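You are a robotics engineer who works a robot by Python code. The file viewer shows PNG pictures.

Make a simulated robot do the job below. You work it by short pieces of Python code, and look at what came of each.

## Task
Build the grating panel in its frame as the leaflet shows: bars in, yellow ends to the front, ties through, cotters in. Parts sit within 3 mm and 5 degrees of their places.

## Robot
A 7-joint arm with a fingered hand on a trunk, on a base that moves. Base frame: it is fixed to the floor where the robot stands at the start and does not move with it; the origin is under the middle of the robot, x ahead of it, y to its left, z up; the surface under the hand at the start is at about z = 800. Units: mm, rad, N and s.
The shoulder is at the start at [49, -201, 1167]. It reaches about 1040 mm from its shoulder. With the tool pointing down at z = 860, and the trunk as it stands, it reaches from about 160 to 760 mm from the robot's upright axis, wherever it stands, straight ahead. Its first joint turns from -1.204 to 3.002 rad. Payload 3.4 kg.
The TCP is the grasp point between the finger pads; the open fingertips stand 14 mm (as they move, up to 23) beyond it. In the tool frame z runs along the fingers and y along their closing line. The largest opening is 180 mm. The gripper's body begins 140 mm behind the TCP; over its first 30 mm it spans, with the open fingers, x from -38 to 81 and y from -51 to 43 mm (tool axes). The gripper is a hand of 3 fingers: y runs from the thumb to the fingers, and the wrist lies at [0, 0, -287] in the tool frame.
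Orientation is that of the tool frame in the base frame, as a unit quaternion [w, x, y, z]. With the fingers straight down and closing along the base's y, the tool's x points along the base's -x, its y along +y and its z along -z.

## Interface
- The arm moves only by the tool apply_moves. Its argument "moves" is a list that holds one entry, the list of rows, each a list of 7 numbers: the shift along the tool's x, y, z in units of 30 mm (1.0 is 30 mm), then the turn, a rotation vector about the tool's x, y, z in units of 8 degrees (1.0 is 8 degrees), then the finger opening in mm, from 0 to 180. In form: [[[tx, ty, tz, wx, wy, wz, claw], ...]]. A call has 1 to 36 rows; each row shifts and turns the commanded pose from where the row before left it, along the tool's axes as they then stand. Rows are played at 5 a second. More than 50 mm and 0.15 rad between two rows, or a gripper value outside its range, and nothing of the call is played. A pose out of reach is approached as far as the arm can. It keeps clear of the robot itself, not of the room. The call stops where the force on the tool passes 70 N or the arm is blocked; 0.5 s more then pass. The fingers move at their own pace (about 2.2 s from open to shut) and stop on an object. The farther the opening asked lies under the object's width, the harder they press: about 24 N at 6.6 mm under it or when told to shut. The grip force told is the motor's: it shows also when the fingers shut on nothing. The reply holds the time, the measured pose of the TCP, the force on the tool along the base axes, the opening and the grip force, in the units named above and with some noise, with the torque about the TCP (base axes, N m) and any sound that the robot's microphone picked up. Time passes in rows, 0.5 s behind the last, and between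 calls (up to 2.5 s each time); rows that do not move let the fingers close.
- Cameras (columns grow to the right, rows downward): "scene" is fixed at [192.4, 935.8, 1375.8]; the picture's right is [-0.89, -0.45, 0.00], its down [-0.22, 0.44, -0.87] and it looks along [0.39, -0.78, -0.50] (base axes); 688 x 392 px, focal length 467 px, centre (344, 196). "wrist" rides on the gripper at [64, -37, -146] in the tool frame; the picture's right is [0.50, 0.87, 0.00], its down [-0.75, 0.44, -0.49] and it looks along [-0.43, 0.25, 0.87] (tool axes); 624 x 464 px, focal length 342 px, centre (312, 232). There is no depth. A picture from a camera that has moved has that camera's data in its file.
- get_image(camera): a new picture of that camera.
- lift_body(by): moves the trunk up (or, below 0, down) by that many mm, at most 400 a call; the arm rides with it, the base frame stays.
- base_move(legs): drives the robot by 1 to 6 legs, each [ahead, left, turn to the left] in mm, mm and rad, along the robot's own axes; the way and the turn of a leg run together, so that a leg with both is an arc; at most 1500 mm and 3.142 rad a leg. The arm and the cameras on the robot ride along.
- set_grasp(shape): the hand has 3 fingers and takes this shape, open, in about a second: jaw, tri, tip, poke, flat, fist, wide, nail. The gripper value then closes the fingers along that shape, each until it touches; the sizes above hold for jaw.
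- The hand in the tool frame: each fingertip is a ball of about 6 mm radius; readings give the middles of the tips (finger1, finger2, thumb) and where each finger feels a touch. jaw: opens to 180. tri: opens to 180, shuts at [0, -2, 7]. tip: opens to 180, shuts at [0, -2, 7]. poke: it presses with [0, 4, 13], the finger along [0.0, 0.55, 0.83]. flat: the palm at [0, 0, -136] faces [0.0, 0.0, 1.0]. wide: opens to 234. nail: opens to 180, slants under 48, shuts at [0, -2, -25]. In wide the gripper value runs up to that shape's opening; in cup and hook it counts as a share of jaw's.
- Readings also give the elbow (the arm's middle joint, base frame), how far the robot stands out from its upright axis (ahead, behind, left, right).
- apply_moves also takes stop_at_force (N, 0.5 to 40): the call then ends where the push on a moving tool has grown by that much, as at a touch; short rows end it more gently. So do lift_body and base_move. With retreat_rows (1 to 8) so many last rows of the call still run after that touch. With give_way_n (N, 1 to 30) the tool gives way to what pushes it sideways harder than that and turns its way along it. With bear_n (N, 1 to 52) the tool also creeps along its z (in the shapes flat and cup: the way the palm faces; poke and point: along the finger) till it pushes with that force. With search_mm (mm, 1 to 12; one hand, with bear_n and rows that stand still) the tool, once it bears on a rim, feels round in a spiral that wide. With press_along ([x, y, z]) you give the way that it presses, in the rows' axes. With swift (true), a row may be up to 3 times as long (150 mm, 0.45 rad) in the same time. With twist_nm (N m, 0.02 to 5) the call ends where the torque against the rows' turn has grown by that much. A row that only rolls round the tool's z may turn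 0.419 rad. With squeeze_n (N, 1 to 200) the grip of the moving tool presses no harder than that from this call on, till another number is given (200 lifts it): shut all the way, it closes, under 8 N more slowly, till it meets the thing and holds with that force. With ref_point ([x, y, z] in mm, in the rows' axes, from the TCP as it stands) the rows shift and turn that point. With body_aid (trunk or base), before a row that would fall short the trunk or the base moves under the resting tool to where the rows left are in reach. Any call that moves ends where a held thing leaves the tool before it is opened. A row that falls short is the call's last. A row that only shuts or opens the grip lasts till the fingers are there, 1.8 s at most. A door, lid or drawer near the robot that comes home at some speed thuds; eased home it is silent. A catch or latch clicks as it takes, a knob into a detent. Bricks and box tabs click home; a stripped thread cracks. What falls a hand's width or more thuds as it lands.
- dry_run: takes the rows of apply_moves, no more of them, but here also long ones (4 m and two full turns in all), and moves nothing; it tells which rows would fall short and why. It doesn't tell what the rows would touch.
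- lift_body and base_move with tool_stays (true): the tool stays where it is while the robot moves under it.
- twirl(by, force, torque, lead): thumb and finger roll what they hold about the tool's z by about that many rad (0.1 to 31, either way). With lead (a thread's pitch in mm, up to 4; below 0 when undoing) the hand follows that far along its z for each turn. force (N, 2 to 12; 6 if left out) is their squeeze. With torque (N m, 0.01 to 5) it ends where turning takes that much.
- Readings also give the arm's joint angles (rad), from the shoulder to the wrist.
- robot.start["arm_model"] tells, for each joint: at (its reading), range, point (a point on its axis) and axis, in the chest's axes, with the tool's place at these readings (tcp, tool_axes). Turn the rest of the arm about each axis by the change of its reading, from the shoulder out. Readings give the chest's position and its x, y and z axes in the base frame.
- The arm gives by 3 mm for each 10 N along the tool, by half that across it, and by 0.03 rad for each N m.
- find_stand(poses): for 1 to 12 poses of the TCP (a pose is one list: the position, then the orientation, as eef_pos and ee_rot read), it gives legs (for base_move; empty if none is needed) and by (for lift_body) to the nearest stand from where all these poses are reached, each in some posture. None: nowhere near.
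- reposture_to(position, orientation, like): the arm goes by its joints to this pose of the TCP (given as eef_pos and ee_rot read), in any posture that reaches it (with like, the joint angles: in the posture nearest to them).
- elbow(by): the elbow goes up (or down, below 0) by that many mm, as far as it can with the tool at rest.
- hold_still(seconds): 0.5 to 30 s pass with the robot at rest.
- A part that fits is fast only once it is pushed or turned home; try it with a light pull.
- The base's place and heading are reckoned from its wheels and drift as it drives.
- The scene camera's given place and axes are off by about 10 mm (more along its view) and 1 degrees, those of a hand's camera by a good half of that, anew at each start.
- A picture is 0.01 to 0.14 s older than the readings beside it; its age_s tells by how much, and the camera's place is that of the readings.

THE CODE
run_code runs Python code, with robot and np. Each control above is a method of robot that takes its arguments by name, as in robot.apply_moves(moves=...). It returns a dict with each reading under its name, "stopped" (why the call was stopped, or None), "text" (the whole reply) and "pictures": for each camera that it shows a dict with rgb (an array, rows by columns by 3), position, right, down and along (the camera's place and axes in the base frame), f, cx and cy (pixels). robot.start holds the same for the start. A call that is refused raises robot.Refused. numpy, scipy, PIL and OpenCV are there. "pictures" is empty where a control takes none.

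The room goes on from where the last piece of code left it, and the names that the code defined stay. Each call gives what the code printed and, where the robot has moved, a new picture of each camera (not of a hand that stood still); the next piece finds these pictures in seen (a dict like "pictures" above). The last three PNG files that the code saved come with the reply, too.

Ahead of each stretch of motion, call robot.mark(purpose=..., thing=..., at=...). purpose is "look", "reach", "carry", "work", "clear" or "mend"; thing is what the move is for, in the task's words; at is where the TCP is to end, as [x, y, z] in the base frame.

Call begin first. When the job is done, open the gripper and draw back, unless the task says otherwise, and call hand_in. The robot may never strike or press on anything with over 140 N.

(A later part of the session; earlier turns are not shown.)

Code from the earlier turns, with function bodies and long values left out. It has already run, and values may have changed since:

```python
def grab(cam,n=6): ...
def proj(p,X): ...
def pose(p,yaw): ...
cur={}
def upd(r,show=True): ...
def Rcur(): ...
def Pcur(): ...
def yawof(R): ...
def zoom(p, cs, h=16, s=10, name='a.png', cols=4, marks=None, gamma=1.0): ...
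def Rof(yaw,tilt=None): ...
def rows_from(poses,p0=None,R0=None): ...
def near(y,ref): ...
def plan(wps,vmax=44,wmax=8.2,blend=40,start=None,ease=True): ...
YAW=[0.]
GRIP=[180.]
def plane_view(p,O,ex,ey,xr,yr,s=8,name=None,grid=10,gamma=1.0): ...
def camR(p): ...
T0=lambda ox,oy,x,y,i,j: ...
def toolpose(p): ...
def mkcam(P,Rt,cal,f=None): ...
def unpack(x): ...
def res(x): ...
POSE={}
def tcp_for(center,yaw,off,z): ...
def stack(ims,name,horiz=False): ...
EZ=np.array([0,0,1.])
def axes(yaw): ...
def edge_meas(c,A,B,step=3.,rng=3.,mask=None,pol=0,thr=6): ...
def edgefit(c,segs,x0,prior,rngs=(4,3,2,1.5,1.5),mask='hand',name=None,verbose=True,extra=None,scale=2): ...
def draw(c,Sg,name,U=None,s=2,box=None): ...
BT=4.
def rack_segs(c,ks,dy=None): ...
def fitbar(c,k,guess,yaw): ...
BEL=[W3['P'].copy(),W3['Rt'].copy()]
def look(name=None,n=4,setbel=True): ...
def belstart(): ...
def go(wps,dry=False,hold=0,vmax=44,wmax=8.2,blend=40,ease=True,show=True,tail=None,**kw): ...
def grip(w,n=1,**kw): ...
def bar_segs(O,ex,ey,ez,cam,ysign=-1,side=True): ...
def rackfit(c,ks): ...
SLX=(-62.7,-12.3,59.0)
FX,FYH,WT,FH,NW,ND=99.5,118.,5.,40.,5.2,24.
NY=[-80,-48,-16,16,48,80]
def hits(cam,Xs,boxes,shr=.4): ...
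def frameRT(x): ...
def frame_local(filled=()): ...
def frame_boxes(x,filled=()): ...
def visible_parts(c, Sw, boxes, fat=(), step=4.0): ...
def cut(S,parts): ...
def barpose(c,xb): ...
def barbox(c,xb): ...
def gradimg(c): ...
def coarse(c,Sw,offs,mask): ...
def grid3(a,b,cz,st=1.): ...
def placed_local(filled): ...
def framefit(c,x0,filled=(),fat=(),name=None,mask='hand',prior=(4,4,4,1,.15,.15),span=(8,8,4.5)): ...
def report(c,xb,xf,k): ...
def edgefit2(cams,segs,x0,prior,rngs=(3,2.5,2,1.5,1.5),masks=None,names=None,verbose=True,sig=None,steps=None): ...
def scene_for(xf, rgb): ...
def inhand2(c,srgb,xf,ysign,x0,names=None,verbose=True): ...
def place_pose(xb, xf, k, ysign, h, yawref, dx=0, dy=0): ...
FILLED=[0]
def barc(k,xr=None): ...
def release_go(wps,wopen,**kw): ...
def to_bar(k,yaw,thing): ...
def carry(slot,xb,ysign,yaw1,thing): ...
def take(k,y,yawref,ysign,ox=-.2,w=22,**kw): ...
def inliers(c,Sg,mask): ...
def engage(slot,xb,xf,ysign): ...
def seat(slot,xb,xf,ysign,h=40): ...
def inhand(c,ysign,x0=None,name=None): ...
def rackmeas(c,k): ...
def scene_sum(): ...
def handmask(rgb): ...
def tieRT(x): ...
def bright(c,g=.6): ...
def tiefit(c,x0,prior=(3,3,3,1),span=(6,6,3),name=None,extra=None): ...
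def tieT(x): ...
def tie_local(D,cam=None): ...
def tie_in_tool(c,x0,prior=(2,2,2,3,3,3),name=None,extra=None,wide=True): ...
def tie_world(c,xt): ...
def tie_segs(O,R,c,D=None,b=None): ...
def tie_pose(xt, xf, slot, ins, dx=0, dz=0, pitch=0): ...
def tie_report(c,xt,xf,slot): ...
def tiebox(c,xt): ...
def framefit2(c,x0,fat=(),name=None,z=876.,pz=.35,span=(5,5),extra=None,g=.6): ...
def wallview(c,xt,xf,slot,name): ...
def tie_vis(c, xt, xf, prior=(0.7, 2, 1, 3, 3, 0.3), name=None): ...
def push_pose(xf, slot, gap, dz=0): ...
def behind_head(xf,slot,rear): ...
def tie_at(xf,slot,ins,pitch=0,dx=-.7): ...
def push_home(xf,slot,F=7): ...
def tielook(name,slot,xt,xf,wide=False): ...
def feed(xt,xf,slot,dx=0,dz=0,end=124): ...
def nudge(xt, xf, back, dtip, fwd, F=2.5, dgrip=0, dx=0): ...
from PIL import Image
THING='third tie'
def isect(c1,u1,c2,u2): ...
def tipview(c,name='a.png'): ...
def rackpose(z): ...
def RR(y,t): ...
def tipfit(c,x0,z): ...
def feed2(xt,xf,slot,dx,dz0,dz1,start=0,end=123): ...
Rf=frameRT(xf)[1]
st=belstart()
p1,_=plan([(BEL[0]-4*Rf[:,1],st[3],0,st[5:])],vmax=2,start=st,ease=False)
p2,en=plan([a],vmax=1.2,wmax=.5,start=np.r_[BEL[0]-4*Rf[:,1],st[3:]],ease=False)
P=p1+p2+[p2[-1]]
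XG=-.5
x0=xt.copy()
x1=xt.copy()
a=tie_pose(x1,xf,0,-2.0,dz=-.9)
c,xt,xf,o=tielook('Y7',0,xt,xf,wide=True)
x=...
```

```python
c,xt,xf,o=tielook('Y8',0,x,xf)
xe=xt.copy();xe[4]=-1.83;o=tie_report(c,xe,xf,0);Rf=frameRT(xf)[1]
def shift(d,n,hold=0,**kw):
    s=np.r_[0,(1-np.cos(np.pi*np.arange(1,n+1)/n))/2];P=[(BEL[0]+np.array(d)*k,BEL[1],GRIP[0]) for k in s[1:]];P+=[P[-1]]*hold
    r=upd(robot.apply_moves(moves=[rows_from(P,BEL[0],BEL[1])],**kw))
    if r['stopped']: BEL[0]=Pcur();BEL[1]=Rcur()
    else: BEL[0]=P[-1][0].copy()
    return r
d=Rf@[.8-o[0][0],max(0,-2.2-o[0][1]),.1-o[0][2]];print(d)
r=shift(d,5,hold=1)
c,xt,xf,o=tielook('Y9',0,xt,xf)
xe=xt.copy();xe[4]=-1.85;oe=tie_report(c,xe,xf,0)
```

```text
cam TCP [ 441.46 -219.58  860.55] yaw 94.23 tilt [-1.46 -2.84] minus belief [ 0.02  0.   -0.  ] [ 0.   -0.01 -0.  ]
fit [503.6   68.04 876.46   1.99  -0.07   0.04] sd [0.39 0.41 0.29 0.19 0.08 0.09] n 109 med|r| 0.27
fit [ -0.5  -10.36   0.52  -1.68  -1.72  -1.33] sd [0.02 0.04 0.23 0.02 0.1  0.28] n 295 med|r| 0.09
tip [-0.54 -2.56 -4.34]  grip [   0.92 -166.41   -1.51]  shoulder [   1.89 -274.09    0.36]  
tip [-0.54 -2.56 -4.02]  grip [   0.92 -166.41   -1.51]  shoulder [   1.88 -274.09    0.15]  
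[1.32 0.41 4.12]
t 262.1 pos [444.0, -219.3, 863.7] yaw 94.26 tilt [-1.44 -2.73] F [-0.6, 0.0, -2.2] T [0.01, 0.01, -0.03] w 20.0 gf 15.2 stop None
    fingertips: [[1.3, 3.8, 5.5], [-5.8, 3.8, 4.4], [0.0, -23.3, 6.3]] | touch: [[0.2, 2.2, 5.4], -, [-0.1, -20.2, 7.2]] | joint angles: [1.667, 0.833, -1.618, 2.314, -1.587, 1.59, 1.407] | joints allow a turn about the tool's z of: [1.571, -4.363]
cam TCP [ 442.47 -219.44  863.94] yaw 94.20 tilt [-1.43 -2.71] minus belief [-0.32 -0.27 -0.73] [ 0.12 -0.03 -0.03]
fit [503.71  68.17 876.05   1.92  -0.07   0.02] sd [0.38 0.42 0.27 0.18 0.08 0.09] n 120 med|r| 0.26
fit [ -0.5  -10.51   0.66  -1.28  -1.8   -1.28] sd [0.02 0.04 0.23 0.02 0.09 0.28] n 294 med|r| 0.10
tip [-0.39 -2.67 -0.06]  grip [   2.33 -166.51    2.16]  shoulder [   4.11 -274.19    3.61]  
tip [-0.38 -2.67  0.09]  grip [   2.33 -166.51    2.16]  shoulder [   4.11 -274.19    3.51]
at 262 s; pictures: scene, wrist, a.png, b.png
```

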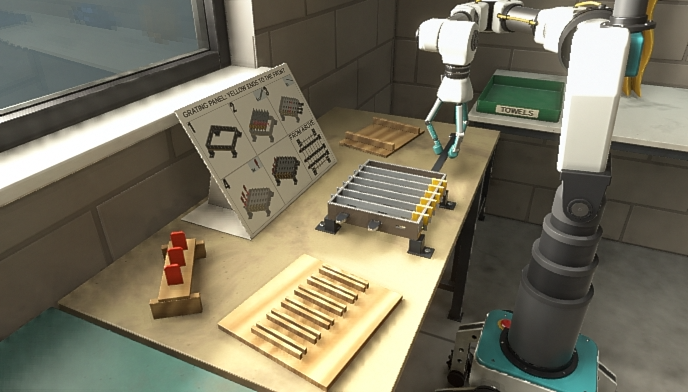

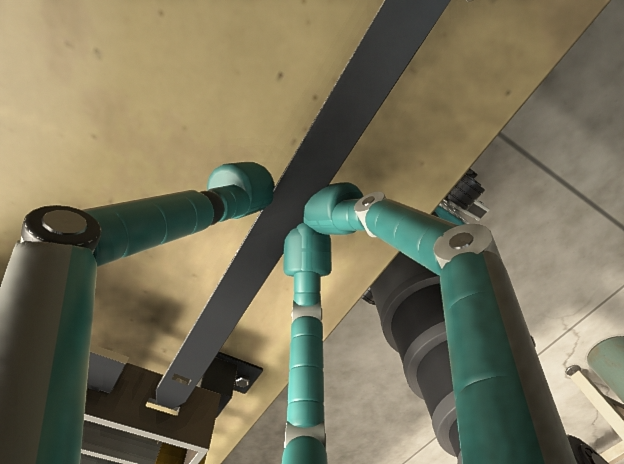

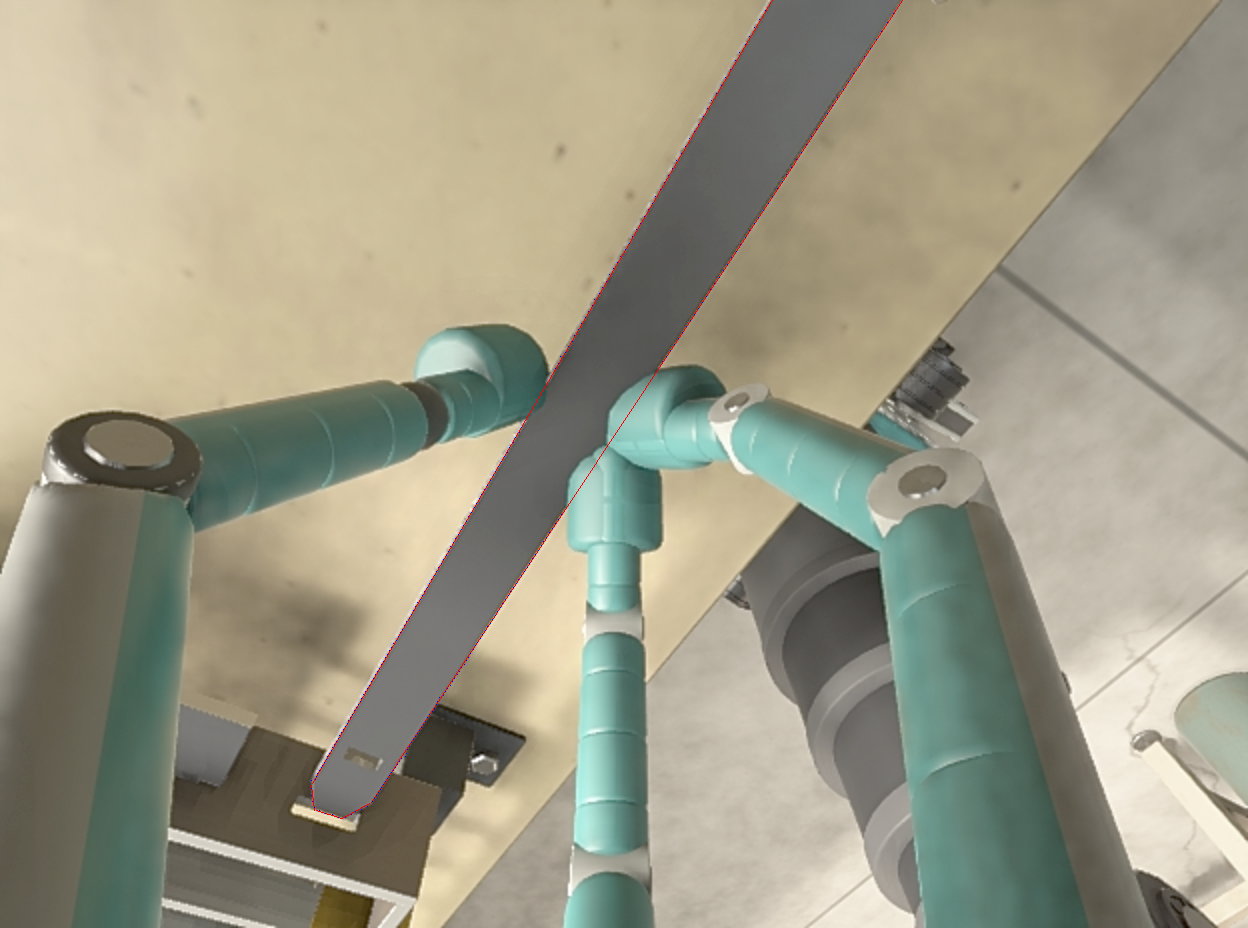

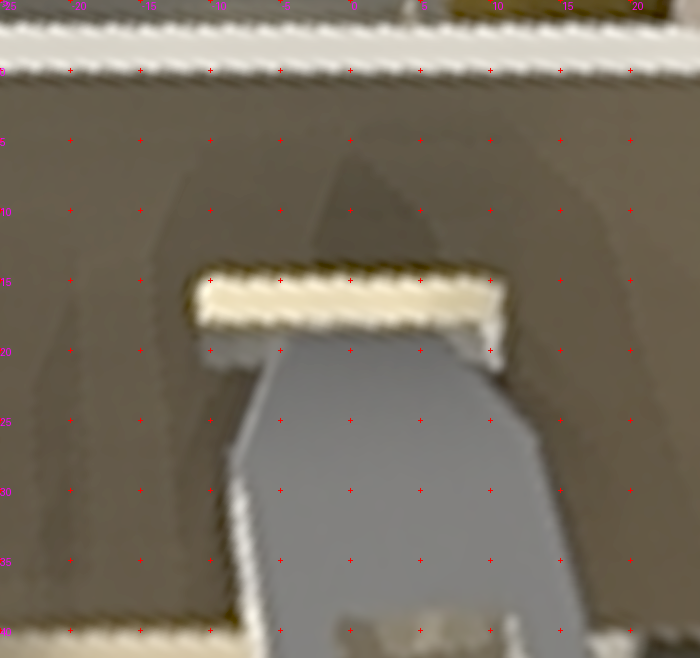

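```python
Rf=frameRT(xf)[1];st=belstart();p=BEL[0].copy()
xe=xt.copy();xe[4]=-1.9;xe[3]=-.8
e=tie_pose(xe,xf,0,122,dx=0,dz=.3);m=tie_pose(xe,xf,0,27,dx=0,dz=.3)
robot.mark(purpose='work',thing=THING,at=[float(v) for v in e[0]])
ent=[(p+Rf@[.3*k/11,k,-.2*min(1,k/2)],BEL[1],0) for k in (.6,2,4,6,8.5,11)]
p2,en=plan([m,e],vmax=4.6,wmax=.4,blend=4,start=np.r_[ent[-1][0],st[3:]],ease=False)
P=ent+p2;rows=rows_from(P,BEL[0],BEL[1]);print(len(rows))
r=upd(robot.apply_moves(moves=[rows[:36]],stop_at_force=3.2));YAW[0]=en[3]
BEL[0],BEL[1]=(Pcur(),Rcur()) if r['stopped'] else (P[:36][-1][0].copy(),P[:36][-1][1].copy())
c,xt,xf,o=tielook('YA',0,xt,xf)
```

```text
31
t 265.1 pos [438.8, -187.2, 860.7] yaw 93.03 tilt [-1.4  -2.14] F [-0.4, 0.3, -2.3] T [0.02, -0.01, -0.05] w 20.3 gf 14.9 stop stopped in row 13: the force on the tool changed by as much as was asked; the commanded pose now lies on the row's line, as far along as the tool got
    fingertips: [[2.2, 3.7, 7.3], [-4.7, 4.1, 3.4], [0.0, -23.3, 6.3]] | touch: [[1.2, 1.2, 6.0], -, [-0.3, -20.5, 6.8]] | joint angles: [1.651, 0.735, -1.607, 2.295, -1.592, 1.585, 1.503] | joints allow a turn about the tool's z of: [1.396, -4.363] | stopped in row 13: the force on the tool changed by as much as was asked; the commanded pose now lies on the row's line, as far along as the tool got
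cam TCP [ 439.57 -186.41  862.79] yaw 93.16 tilt [-1.35 -2.14] minus belief [0.77 0.79 2.09] [ 0.01 -0.04  0.14]
fit [503.63  70.24 876.39   1.98  -0.13  -0.01] sd [0.25 0.33 0.19 0.15 0.07 0.08] n 234 med|r| 0.22
fit [ -0.5  -10.73   1.1   -0.73  -2.13  -1.3 ] sd [0.02 0.04 0.26 0.03 0.18 0.3 ] n 265 med|r| 0.08
tip [-0.62 28.3   0.56]  grip [   0.5  -135.58    0.03]  shoulder [   1.25 -243.27   -0.32]
at 265 s; pictures: scene, wrist, a.png, b.png
```

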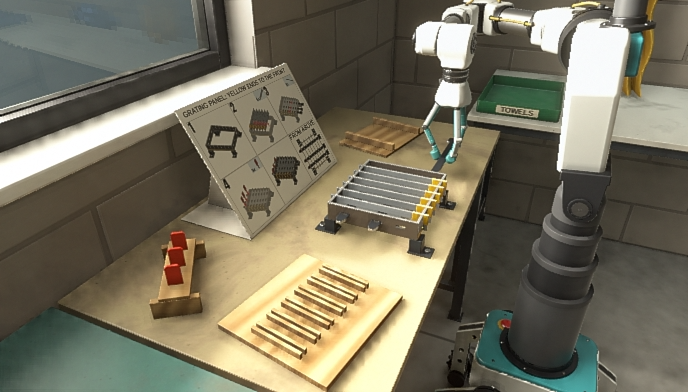

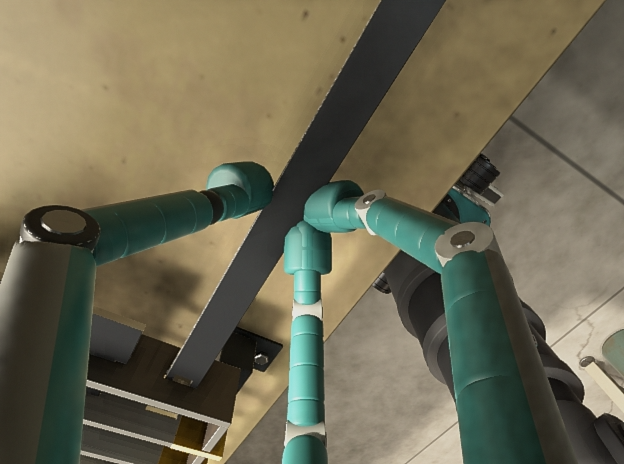

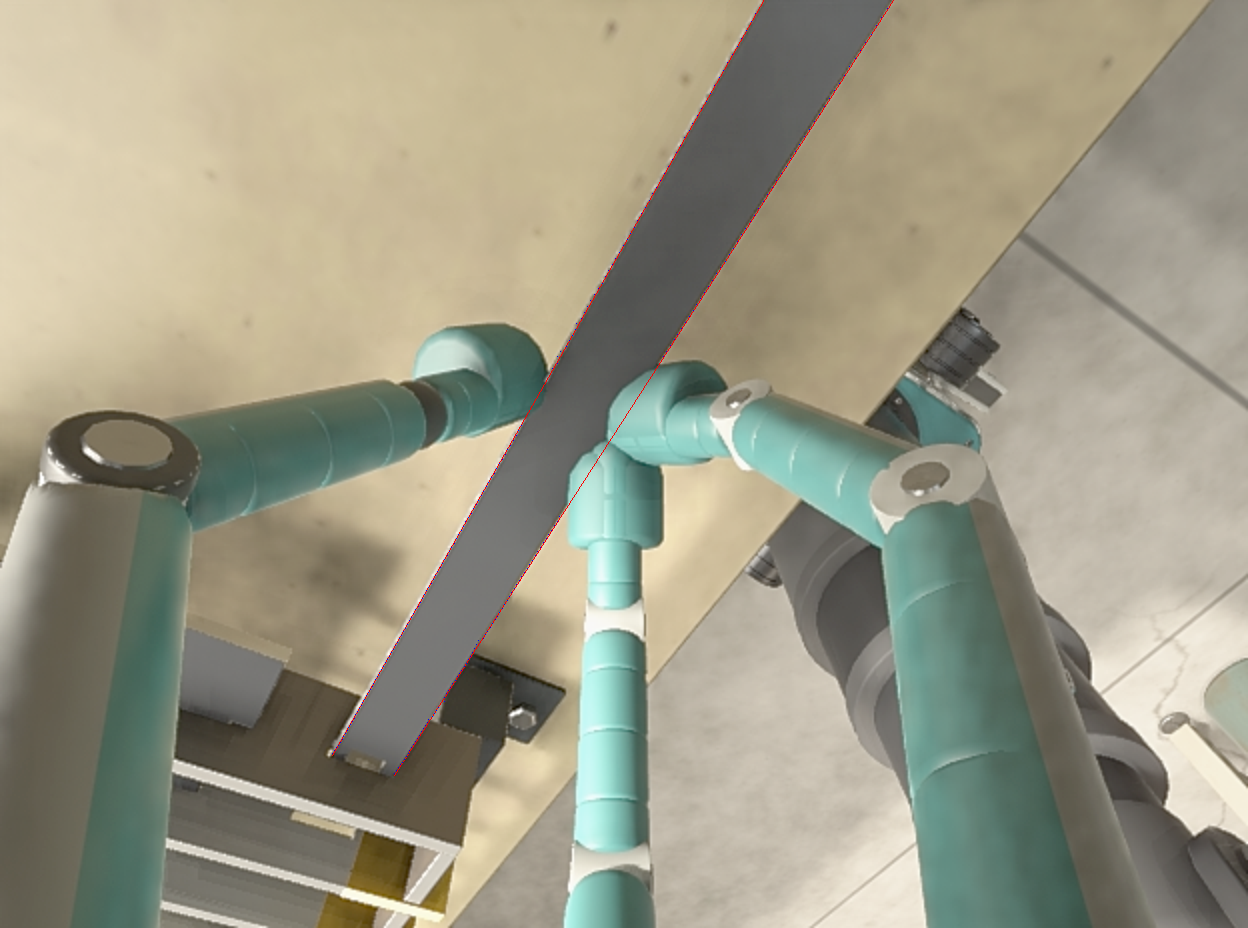

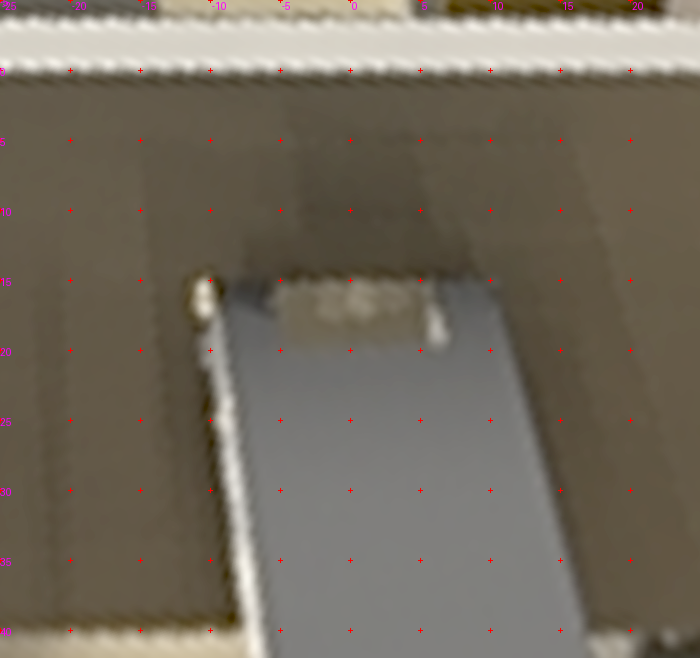

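```python
print(FILLED)
Of,Rf=frameRT(xf)
B=frame_boxes(xf,FILLED);print(B[4:6] if len(B)>5 else B)
```

```text
[0, 1, 2, 3, 4, 5]
[(array([506.4 ,  -9.75, 858.57]), array([[ 1.  , -0.03, -0.  ],
       [ 0.03,  1.  ,  0.  ],
       [ 0.  , -0.  ,  1.  ]]), (109.8, 2.4, 18.0)), (array([505.29,  22.23, 858.5 ]), array([[ 1.  , -0.03, -0.  ],
       [ 0.03,  1.  ,  0.  ],
       [ 0.  , -0.  ,  1.  ]]), (109.8, 2.4, 18.0))]
at 265 s; pictures: none, as the robot has not moved
```

```python
print(NY,BT)
ims=[]
for k,f in (('YA',xf),):
    cc=POSE[k];Of,Rf=frameRT(f)
    for j in (0,1):
        O=Of+Rf@[SLX[0],NY[j]-2,0]
        ims.append(np.array(plane_view(cc,O,-Rf[:,0],-EZ,(-22,22),(-5,30),14,None,grid=5,gamma=.6)))
Image.fromarray(np.hstack(ims)).save('a.png')
s=grab('scene',8)
Image.fromarray((255*(s['rgb'][140:240,350:470]/255.)**.7).astype(np.uint8)).resize((1200,1000),Image.BICUBIC).save('b.png')
```

```text
[-80, -48, -16, 16, 48, 80] 4.0
at 265 s; pictures: a.png, b.png
```

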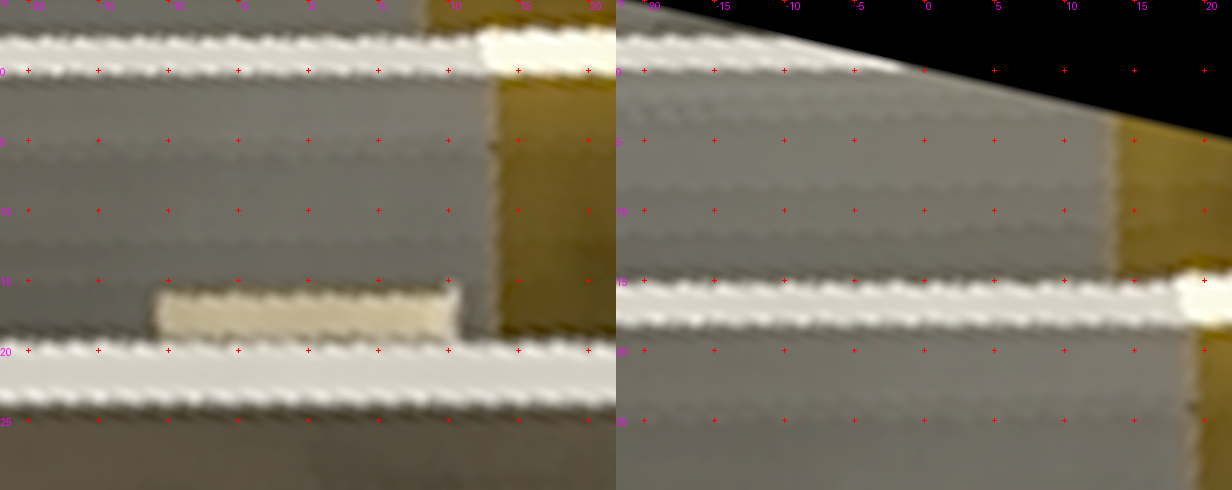

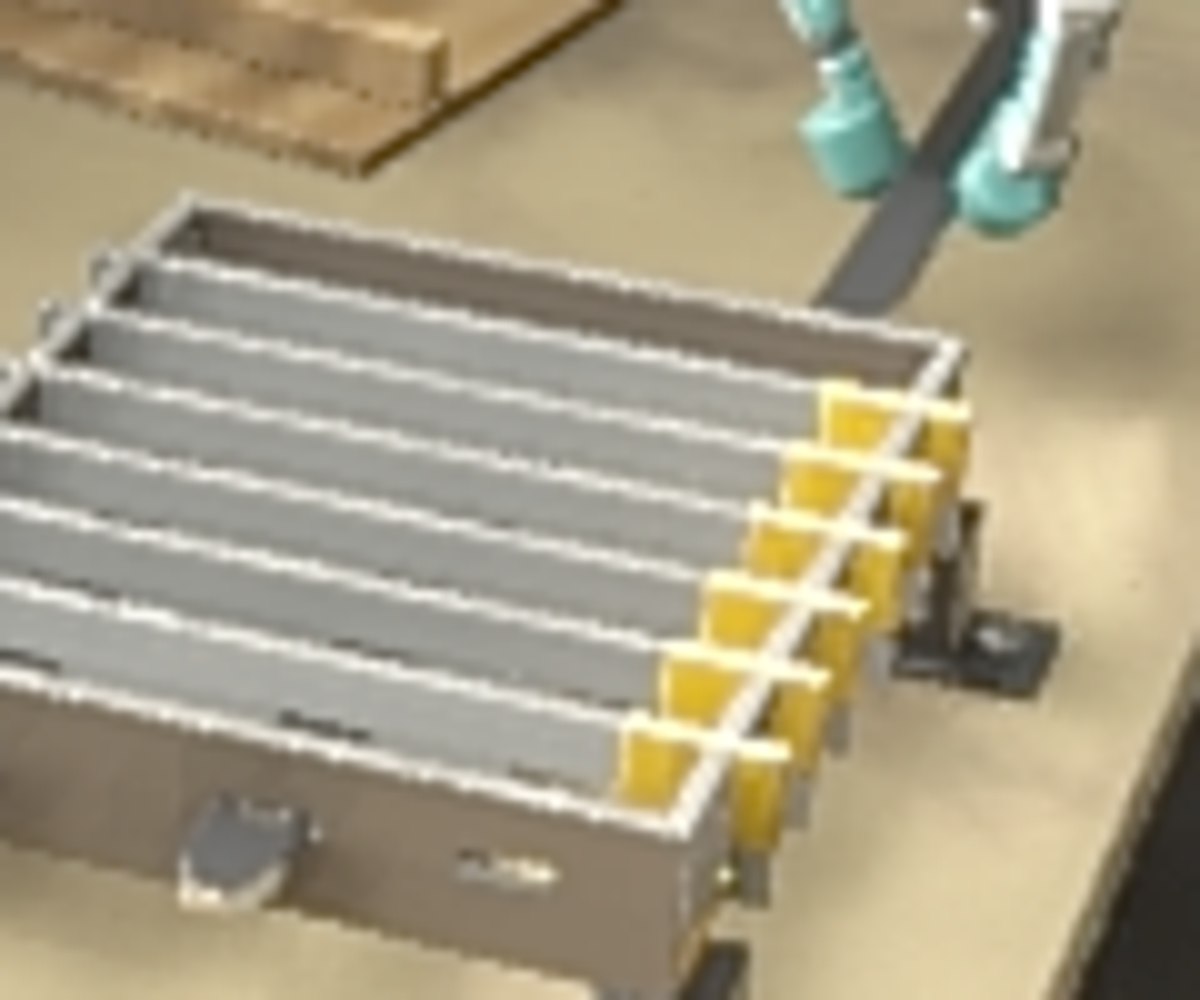

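```python
BEL[0]=(c['P']+c['read'][0])/2
off=BEL[0]-c['P']
st=belstart()
def tp(ins,dz):
    q=tie_pose(xt,xf,0,ins,dx=-.2,dz=dz);return (q[0]+off,)+q[1:]
m=tp(44,-.25);e=tp(123,0)
p1,_=plan([m],vmax=2.8,wmax=.4,start=st,ease=False);p2,en=plan([e],vmax=4.6,start=np.r_[m[0],m[1],0,m[3]],ease=False)
P=p1+p2;rows=rows_from(P,BEL[0],BEL[1]);print(len(rows))
r=upd(robot.apply_moves(moves=[rows[:36]],stop_at_force=4));YAW[0]=en[3]
BEL[0],BEL[1]=(Pcur(),Rcur()) if r['stopped'] else (P[:36][-1][0].copy(),P[:36][-1][1].copy())
c,xt,xf,o=tielook('YB',0,xt,xf)
```

```text
24
t 268.5 pos [437.9, -144.7, 861.7] yaw 92.54 tilt [-1.33 -2.06] F [0.7, 1.2, -0.8] T [0.01, -0.06, -0.03] w 20.3 gf 15.3 stop stopped in row 15: the force on the tool changed by as much as was asked; the commanded pose now lies on the row's line, as far along as the tool got
    fingertips: [[2.2, 3.7, 7.3], [-4.7, 4.1, 3.4], [0.0, -23.3, 6.3]] | touch: [[0.7, 1.0, 5.6], -, [-0.1, -20.3, 6.7]] | joint angles: [1.641, 0.59, -1.595, 2.243, -1.59, 1.592, 1.606] | joints allow a turn about the tool's z of: [1.396, -4.538] | stopped in row 15: the force on the tool changed by as much as was asked; the commanded pose now lies on the row's line, as far along as the tool got
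cam TCP [ 437.8  -144.24  862.9 ] yaw 92.55 tilt [-1.44 -2.16] minus belief [-0.1   0.46  1.2 ] [-0.1   0.11  0.01]
fit [503.92  69.33 875.85   2.11  -0.03  -0.01] sd [0.13 0.21 0.13 0.09 0.05 0.07] n 442 med|r| 0.30
fit [ -0.5  -10.59   1.54  -0.54  -1.58  -1.32] sd [0.02 0.05 0.28 0.04 0.23 0.3 ] n 229 med|r| 0.08
tip [-0.3  71.4  -0.71]  grip [ -0.69 -92.47   0.71]  shoulder [  -0.94 -200.17    1.65]
at 269 s; pictures: scene, wrist, a.png, b.png
```

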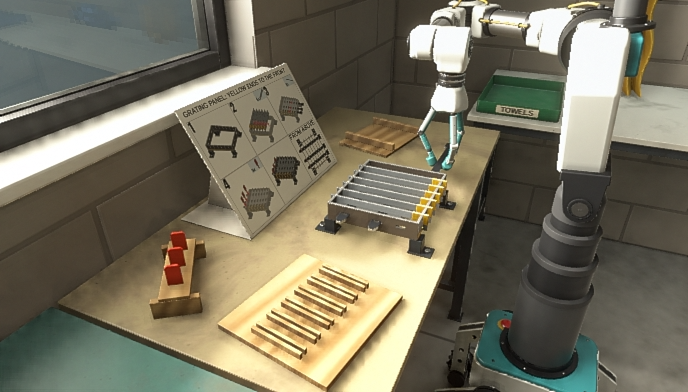

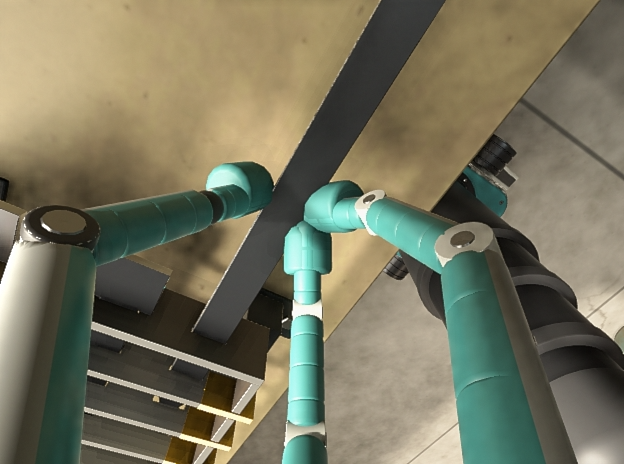

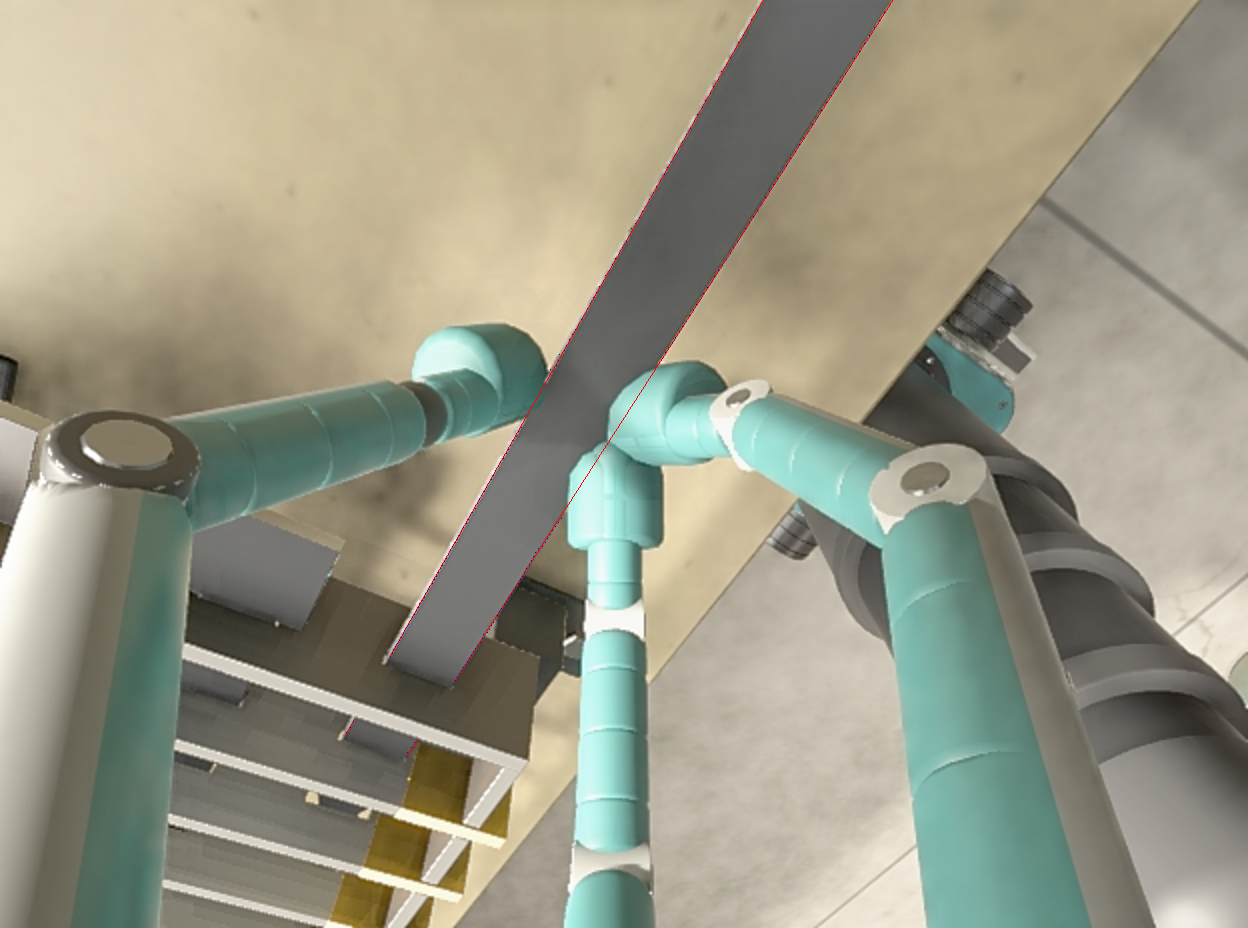

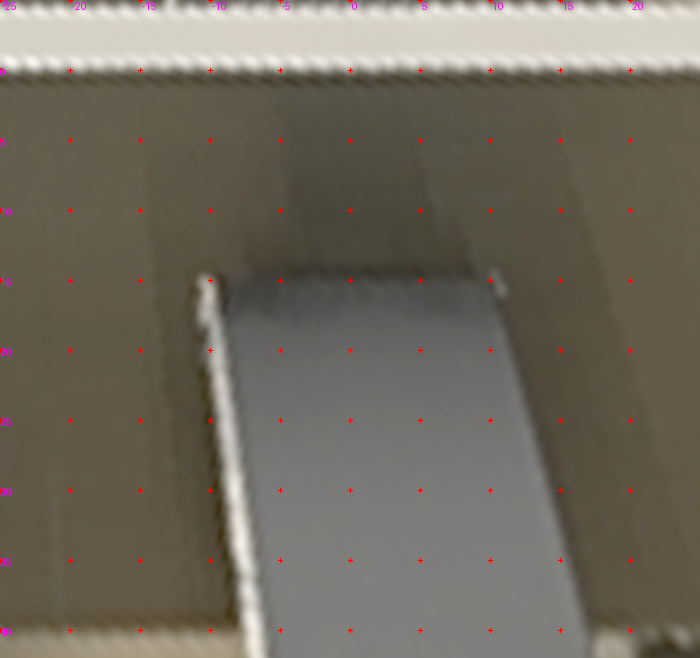

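```python
BEL[0]=(c['P']+c['read'][0])/2
Rf=frameRT(xf)[1];st=belstart()
d=Rf@[.5,123-o[0][1],-.5];e=(BEL[0]+d,st[3],0,st[5:])
r=go([e],vmax=4.2,ease=False,stop_at_force=5)
c,xt,xf,o=tielook('YC',0,xt,xf)
```

```text
t 271.6 pos [436.5, -91.8, 862.7] yaw 92.54 tilt [-1.25 -2.13] F [1.2, -2.9, 1.3] T [-0.03, -0.07, -0.05] w 20.6 gf 14.7 stop None
    fingertips: [[2.8, 3.2, 6.3], [-4.7, 4.1, 3.4], [0.0, -23.3, 6.3]] | touch: [[0.3, 2.1, 6.2], -, [-0.8, -19.4, 6.7]] | joint angles: [1.634, 0.426, -1.59, 2.157, -1.59, 1.599, 1.684] | joints allow a turn about the tool's z of: [1.222, -4.538]
cam TCP [436.63 -92.51 862.24] yaw 92.54 tilt [-1.32 -2.22] minus belief [0.18 0.38 0.47] [-0.06 -0.13 -0.01]
fit [504.21  69.17 876.34   2.22   0.17   0.11] sd [0.06 0.1  0.09 0.06 0.04 0.06] n 671 med|r| 0.33
fit [ -0.5  -10.13   2.58  -0.4   -1.28  -1.37] sd [0.02 0.06 0.36 0.06 0.32 0.3 ] n 177 med|r| 0.08
tip [ -0.7  123.31  -4.03]  grip [ -1.01 -40.54  -0.97]  shoulder [  -1.21 -148.22    1.04]
at 272 s; pictures: scene, wrist, a.png, b.png
```

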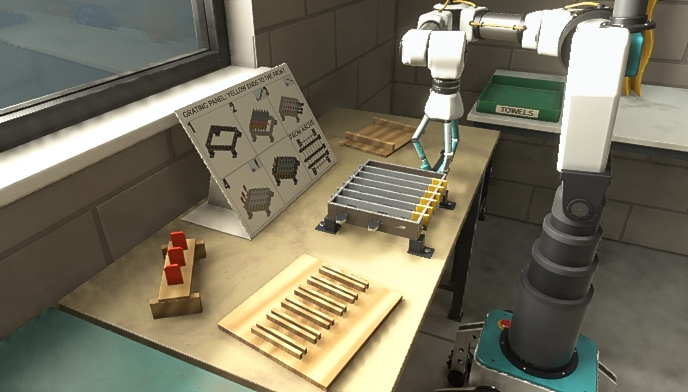

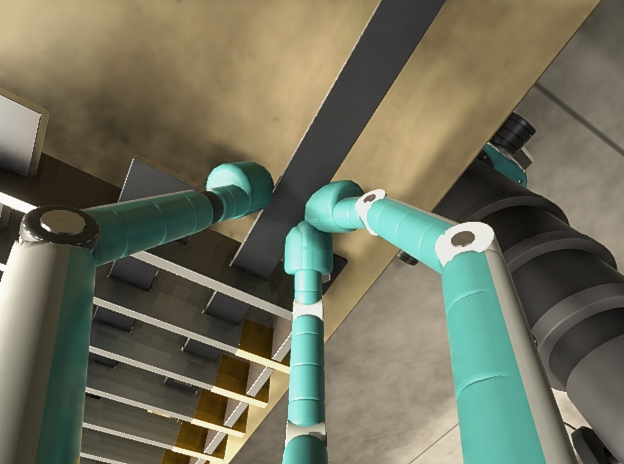

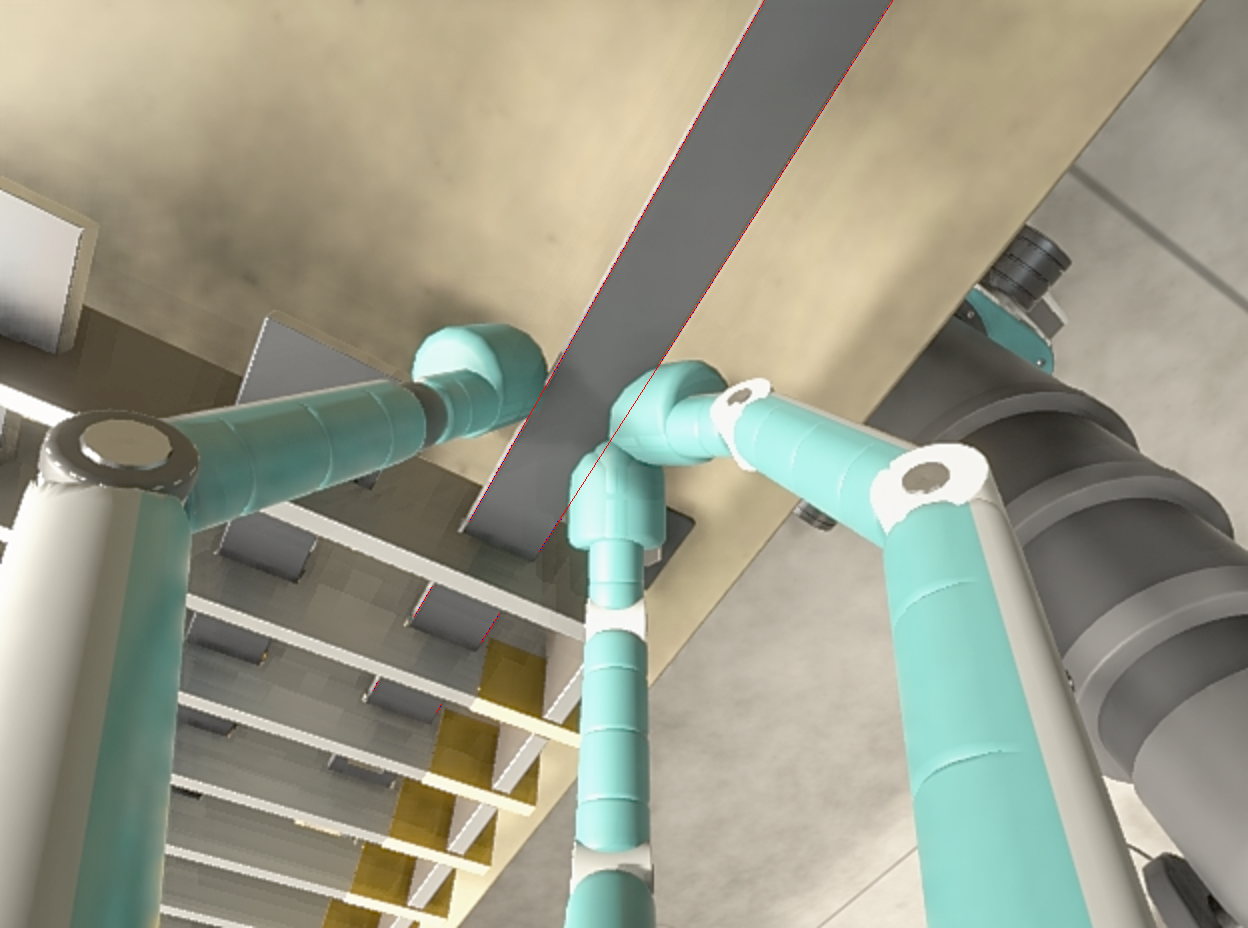

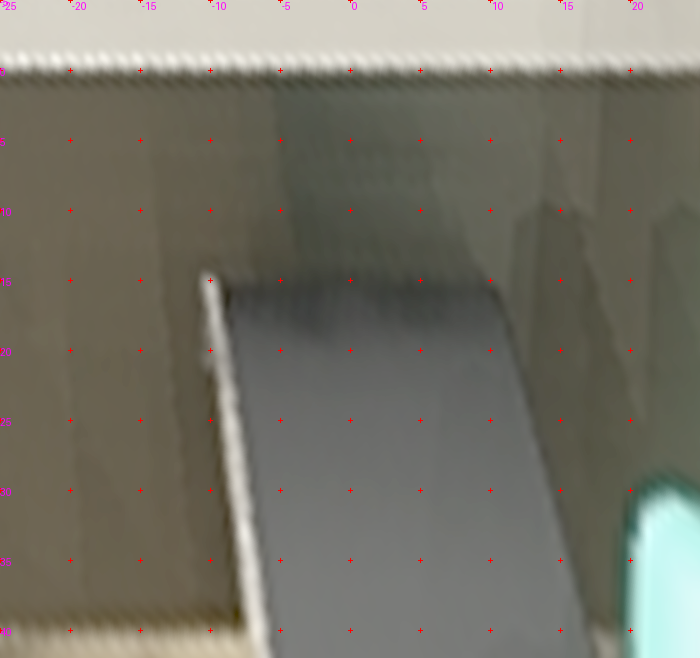

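```python
xf=np.array([503.6,69.2,876.1,2.15,0,0])
q=push_pose(xf,0,189); robot.mark(purpose='reach',thing=THING,at=[float(v) for v in q[0]])
r=behind_head(xf,0,179)
c=look('YD',8)
Of,Rf=frameRT(xf)
for t in c['tips']:
    print(Rf.T@(c['P']+c['Rt']@t-Of)-[SLX[0],-FYH,0])
s=grab('scene',6)
Image.fromarray(s['rgb'][110:250,330:490].astype(np.uint8)).resize((1120,980),Image.BICUBIC).save('a.png')
```

```text
12 every row is in reach
fingertips at the last pose, as now bent (base frame): [[450.0, -253.0, 850.0], [445.0, -248.0, 857.0], [471.0, -238.0, 859.0]]
t 274.6 pos [453.2, -250.5, 859.7] yaw 126.01 tilt [-0.94 28.58] F [0.3, 0.3, 0.4] T [0.01, 0.03, -0.02] w 0.0 gf 15.1 stop None
    fingertips: [[3.5, 2.0, 6.6], [-4.0, 1.5, 7.2], [0.4, -4.5, 7.6]] | joint angles: [1.304, 1.45, -1.442, 2.276, -1.353, 1.07, 0.136] | joints allow a turn about the tool's z of: [2.793, -3.142]
cam TCP [ 452.76 -250.51  860.08] yaw 126.05 tilt [-0.88 28.66] minus belief [ 0.54  1.75 -0.52] [ 0.04 -0.28  0.09]
[  -0.04 -199.76  -23.75]
[  -3.38 -193.63  -20.91]
[   4.02 -194.12  -21.63]
at 275 s; pictures: scene, wrist, a.png
```

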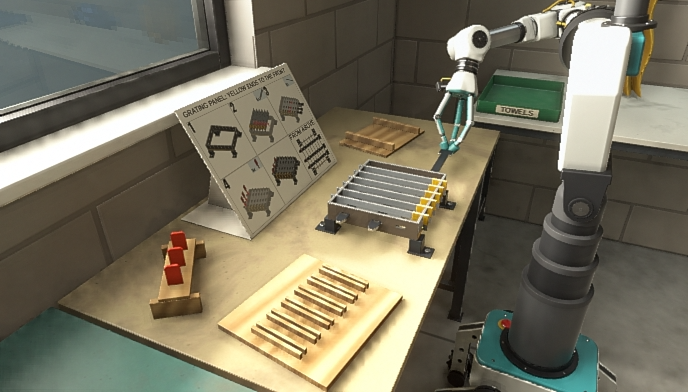

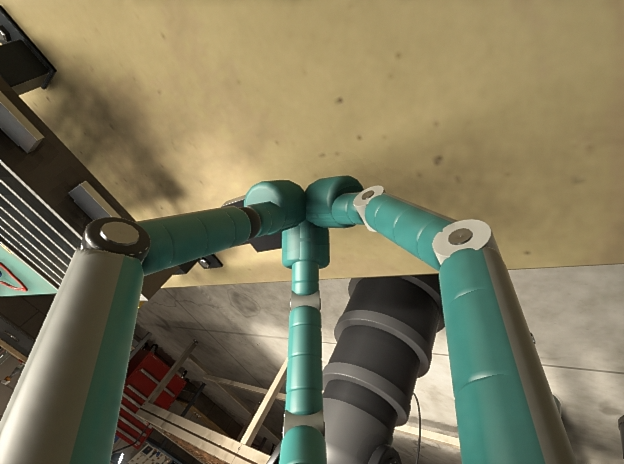

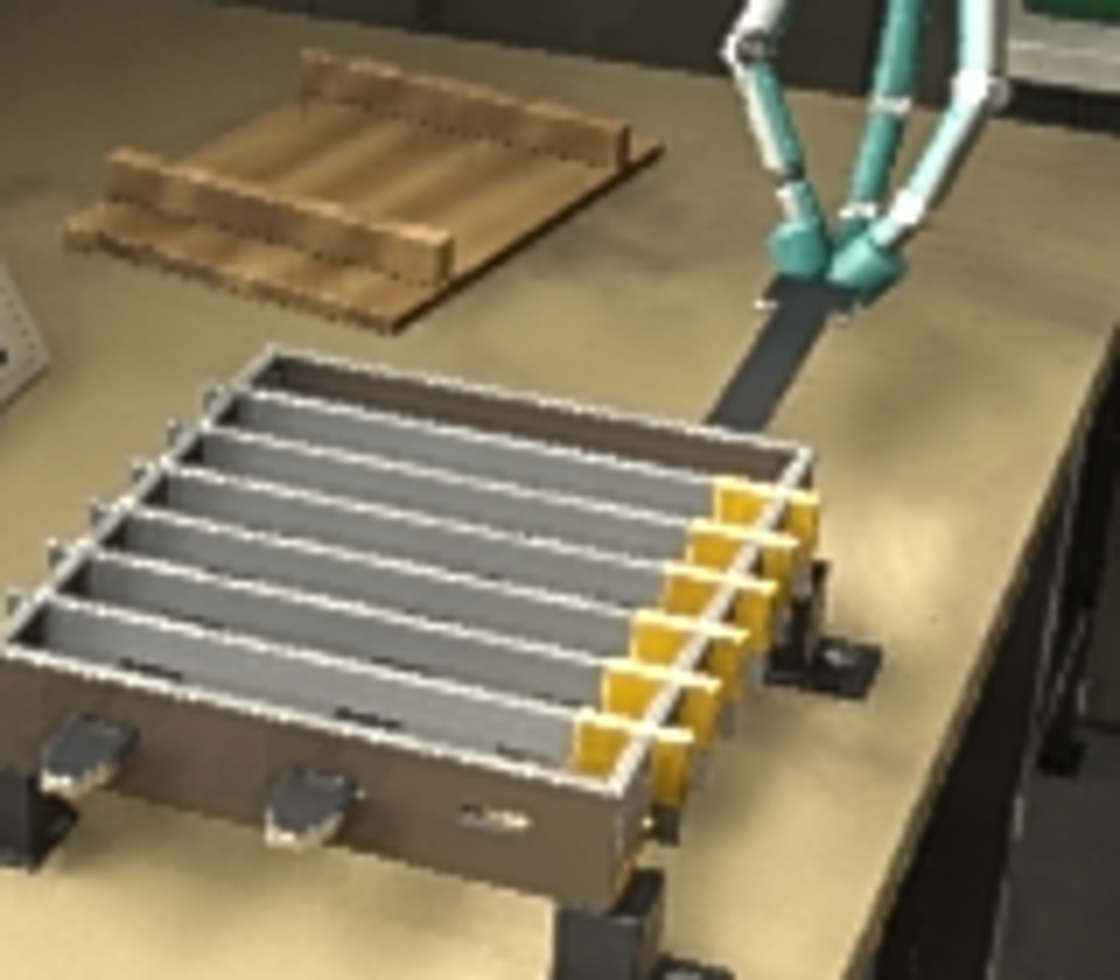

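```python
r=push_home(np.r_[502.7,69,876.3,2.2],0)
c=look('YE',8)
Of,Rf=frameRT(np.r_[502.7,69,876,2.2])
for t in c['tips']:
    print(Rf.T@(c['P']+c['Rt']@t-Of)-[SLX[0],-FYH,0])
s=grab('scene',6)
Image.fromarray(s['rgb'][120:260,315:475].astype(np.uint8)).resize((1120,980),Image.BICUBIC).save('a.png')
```

```text
34
t 282.4 pos [445.2, -94.7, 860.0] yaw 126.17 tilt [-0.98 28.57] F [0.3, -3.9, 0.2] T [-0.04, 0.0, 0.04] w 0.0 gf 15.0 stop stopped in row 34: the force on the tool changed by as much as was asked; the commanded pose now lies on the row's line, as far along as the tool got
    fingertips: [[5.0, 1.5, 7.0], [-3.0, 3.4, 6.9], [0.6, -3.7, 7.1]] | joint angles: [1.4, 0.942, -1.477, 2.323, -1.641, 1.087, 0.77] | joints allow a turn about the tool's z of: [2.269, -3.665] | stopped in row 34: the force on the tool changed by as much as was asked; the commanded pose now lies on the row's line, as far along as the tool got
cam TCP [443.71 -92.92 861.15] yaw 126.07 tilt [-0.97 28.52] minus belief [-1.49  1.78  1.15] [-0.06  0.03 -0.07]
[ -1.23 -42.45 -23.45]
[ -6.9  -37.33 -20.41]
[  1.05 -36.84 -20.33]
at 282 s; pictures: scene, wrist, a.png
```

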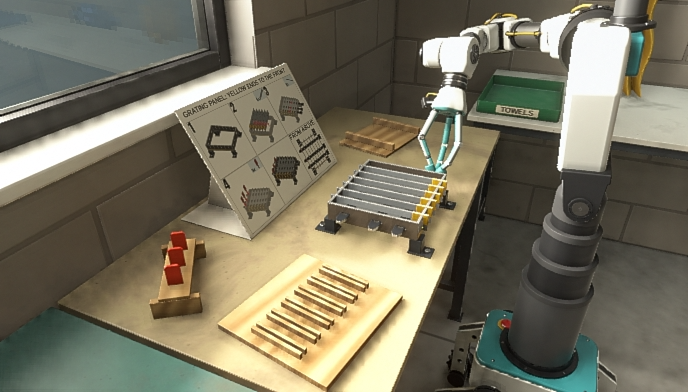

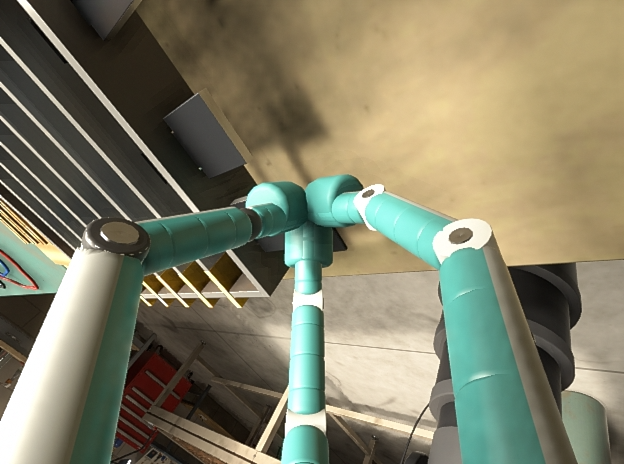

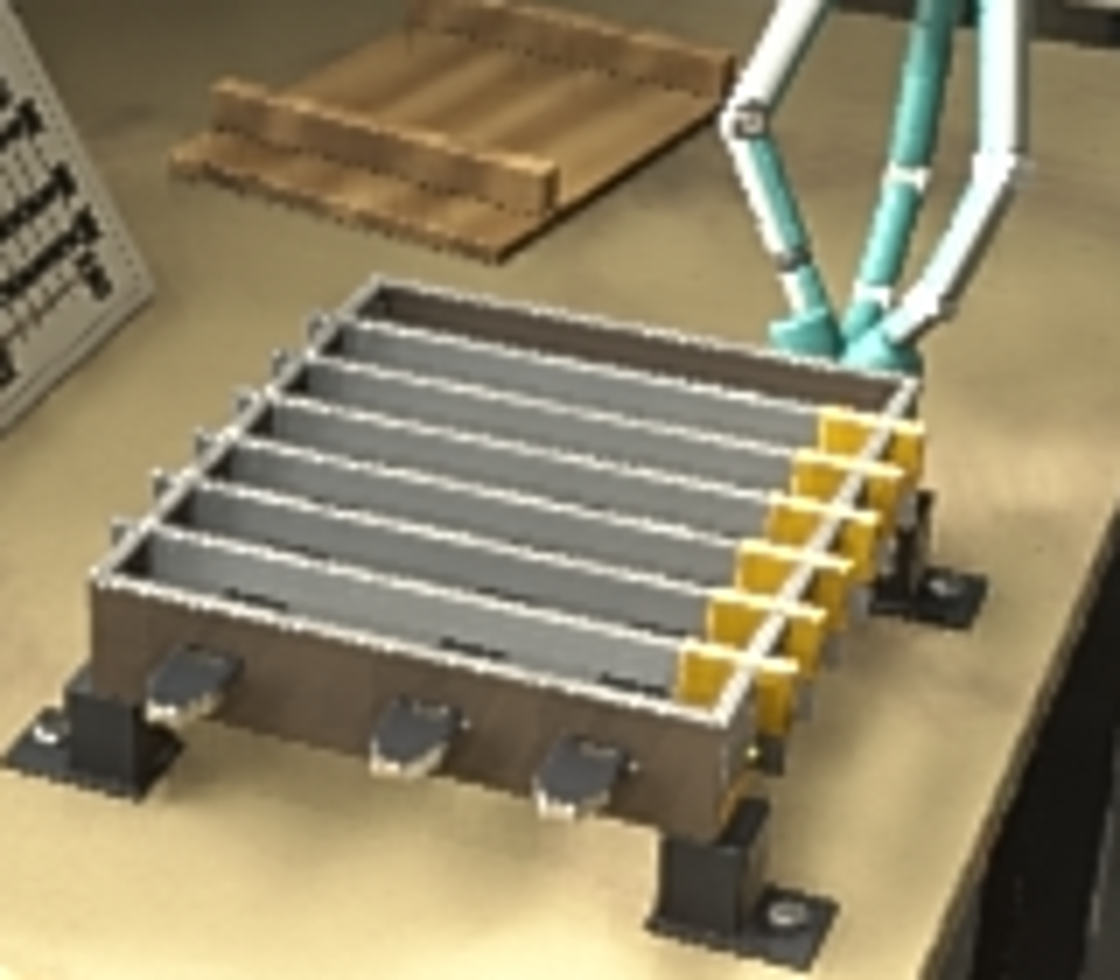

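```python
s=grab('scene',16);sc=scene_for(np.r_[502.7,69,876,2.2],s['rgb'])
Image.fromarray((255*(s['rgb'][220:325,135:225]/255.)**.7).astype(np.uint8)).resize((900,1050),Image.BICUBIC).save('a.png')
C0=np.array([[791,427,882],[759,466,882],[728,506,883.]])
for k,cc in POSE.items():
    try:
        u=np.array([proj(cc,p) for p in C0]);dd=[(p-cc['position'])@cc['along'] for p in C0]
        if min(dd)>0 and ((u[:,0]>0)&(u[:,0]<624)&(u[:,1]>0)&(u[:,1]<464)).any(): print(k,np.round(u).tolist(),np.round(dd),np.round(cc['position']))
    except Exception as e: print(k,e)
print([proj(sc,p) for p in C0])
```

```text
W0 [[399.0, 438.0], [430.0, 435.0], [463.0, 433.0]] [553. 549. 544.] [ 373.   25. 1199.]
W1 [[263.0, 374.0], [299.0, 370.0], [335.0, 367.0]] [477. 473. 469.] [ 404.  284. 1200.]
pre [[14.0, 430.0], [40.0, 450.0], [62.0, 469.0]] [456. 480. 503.] [ 592. -142. 1151.]
[array([178.18, 233.88]), array([176.14, 249.39]), array([172.9 , 266.25])]
at 282 s; pictures: a.png
```

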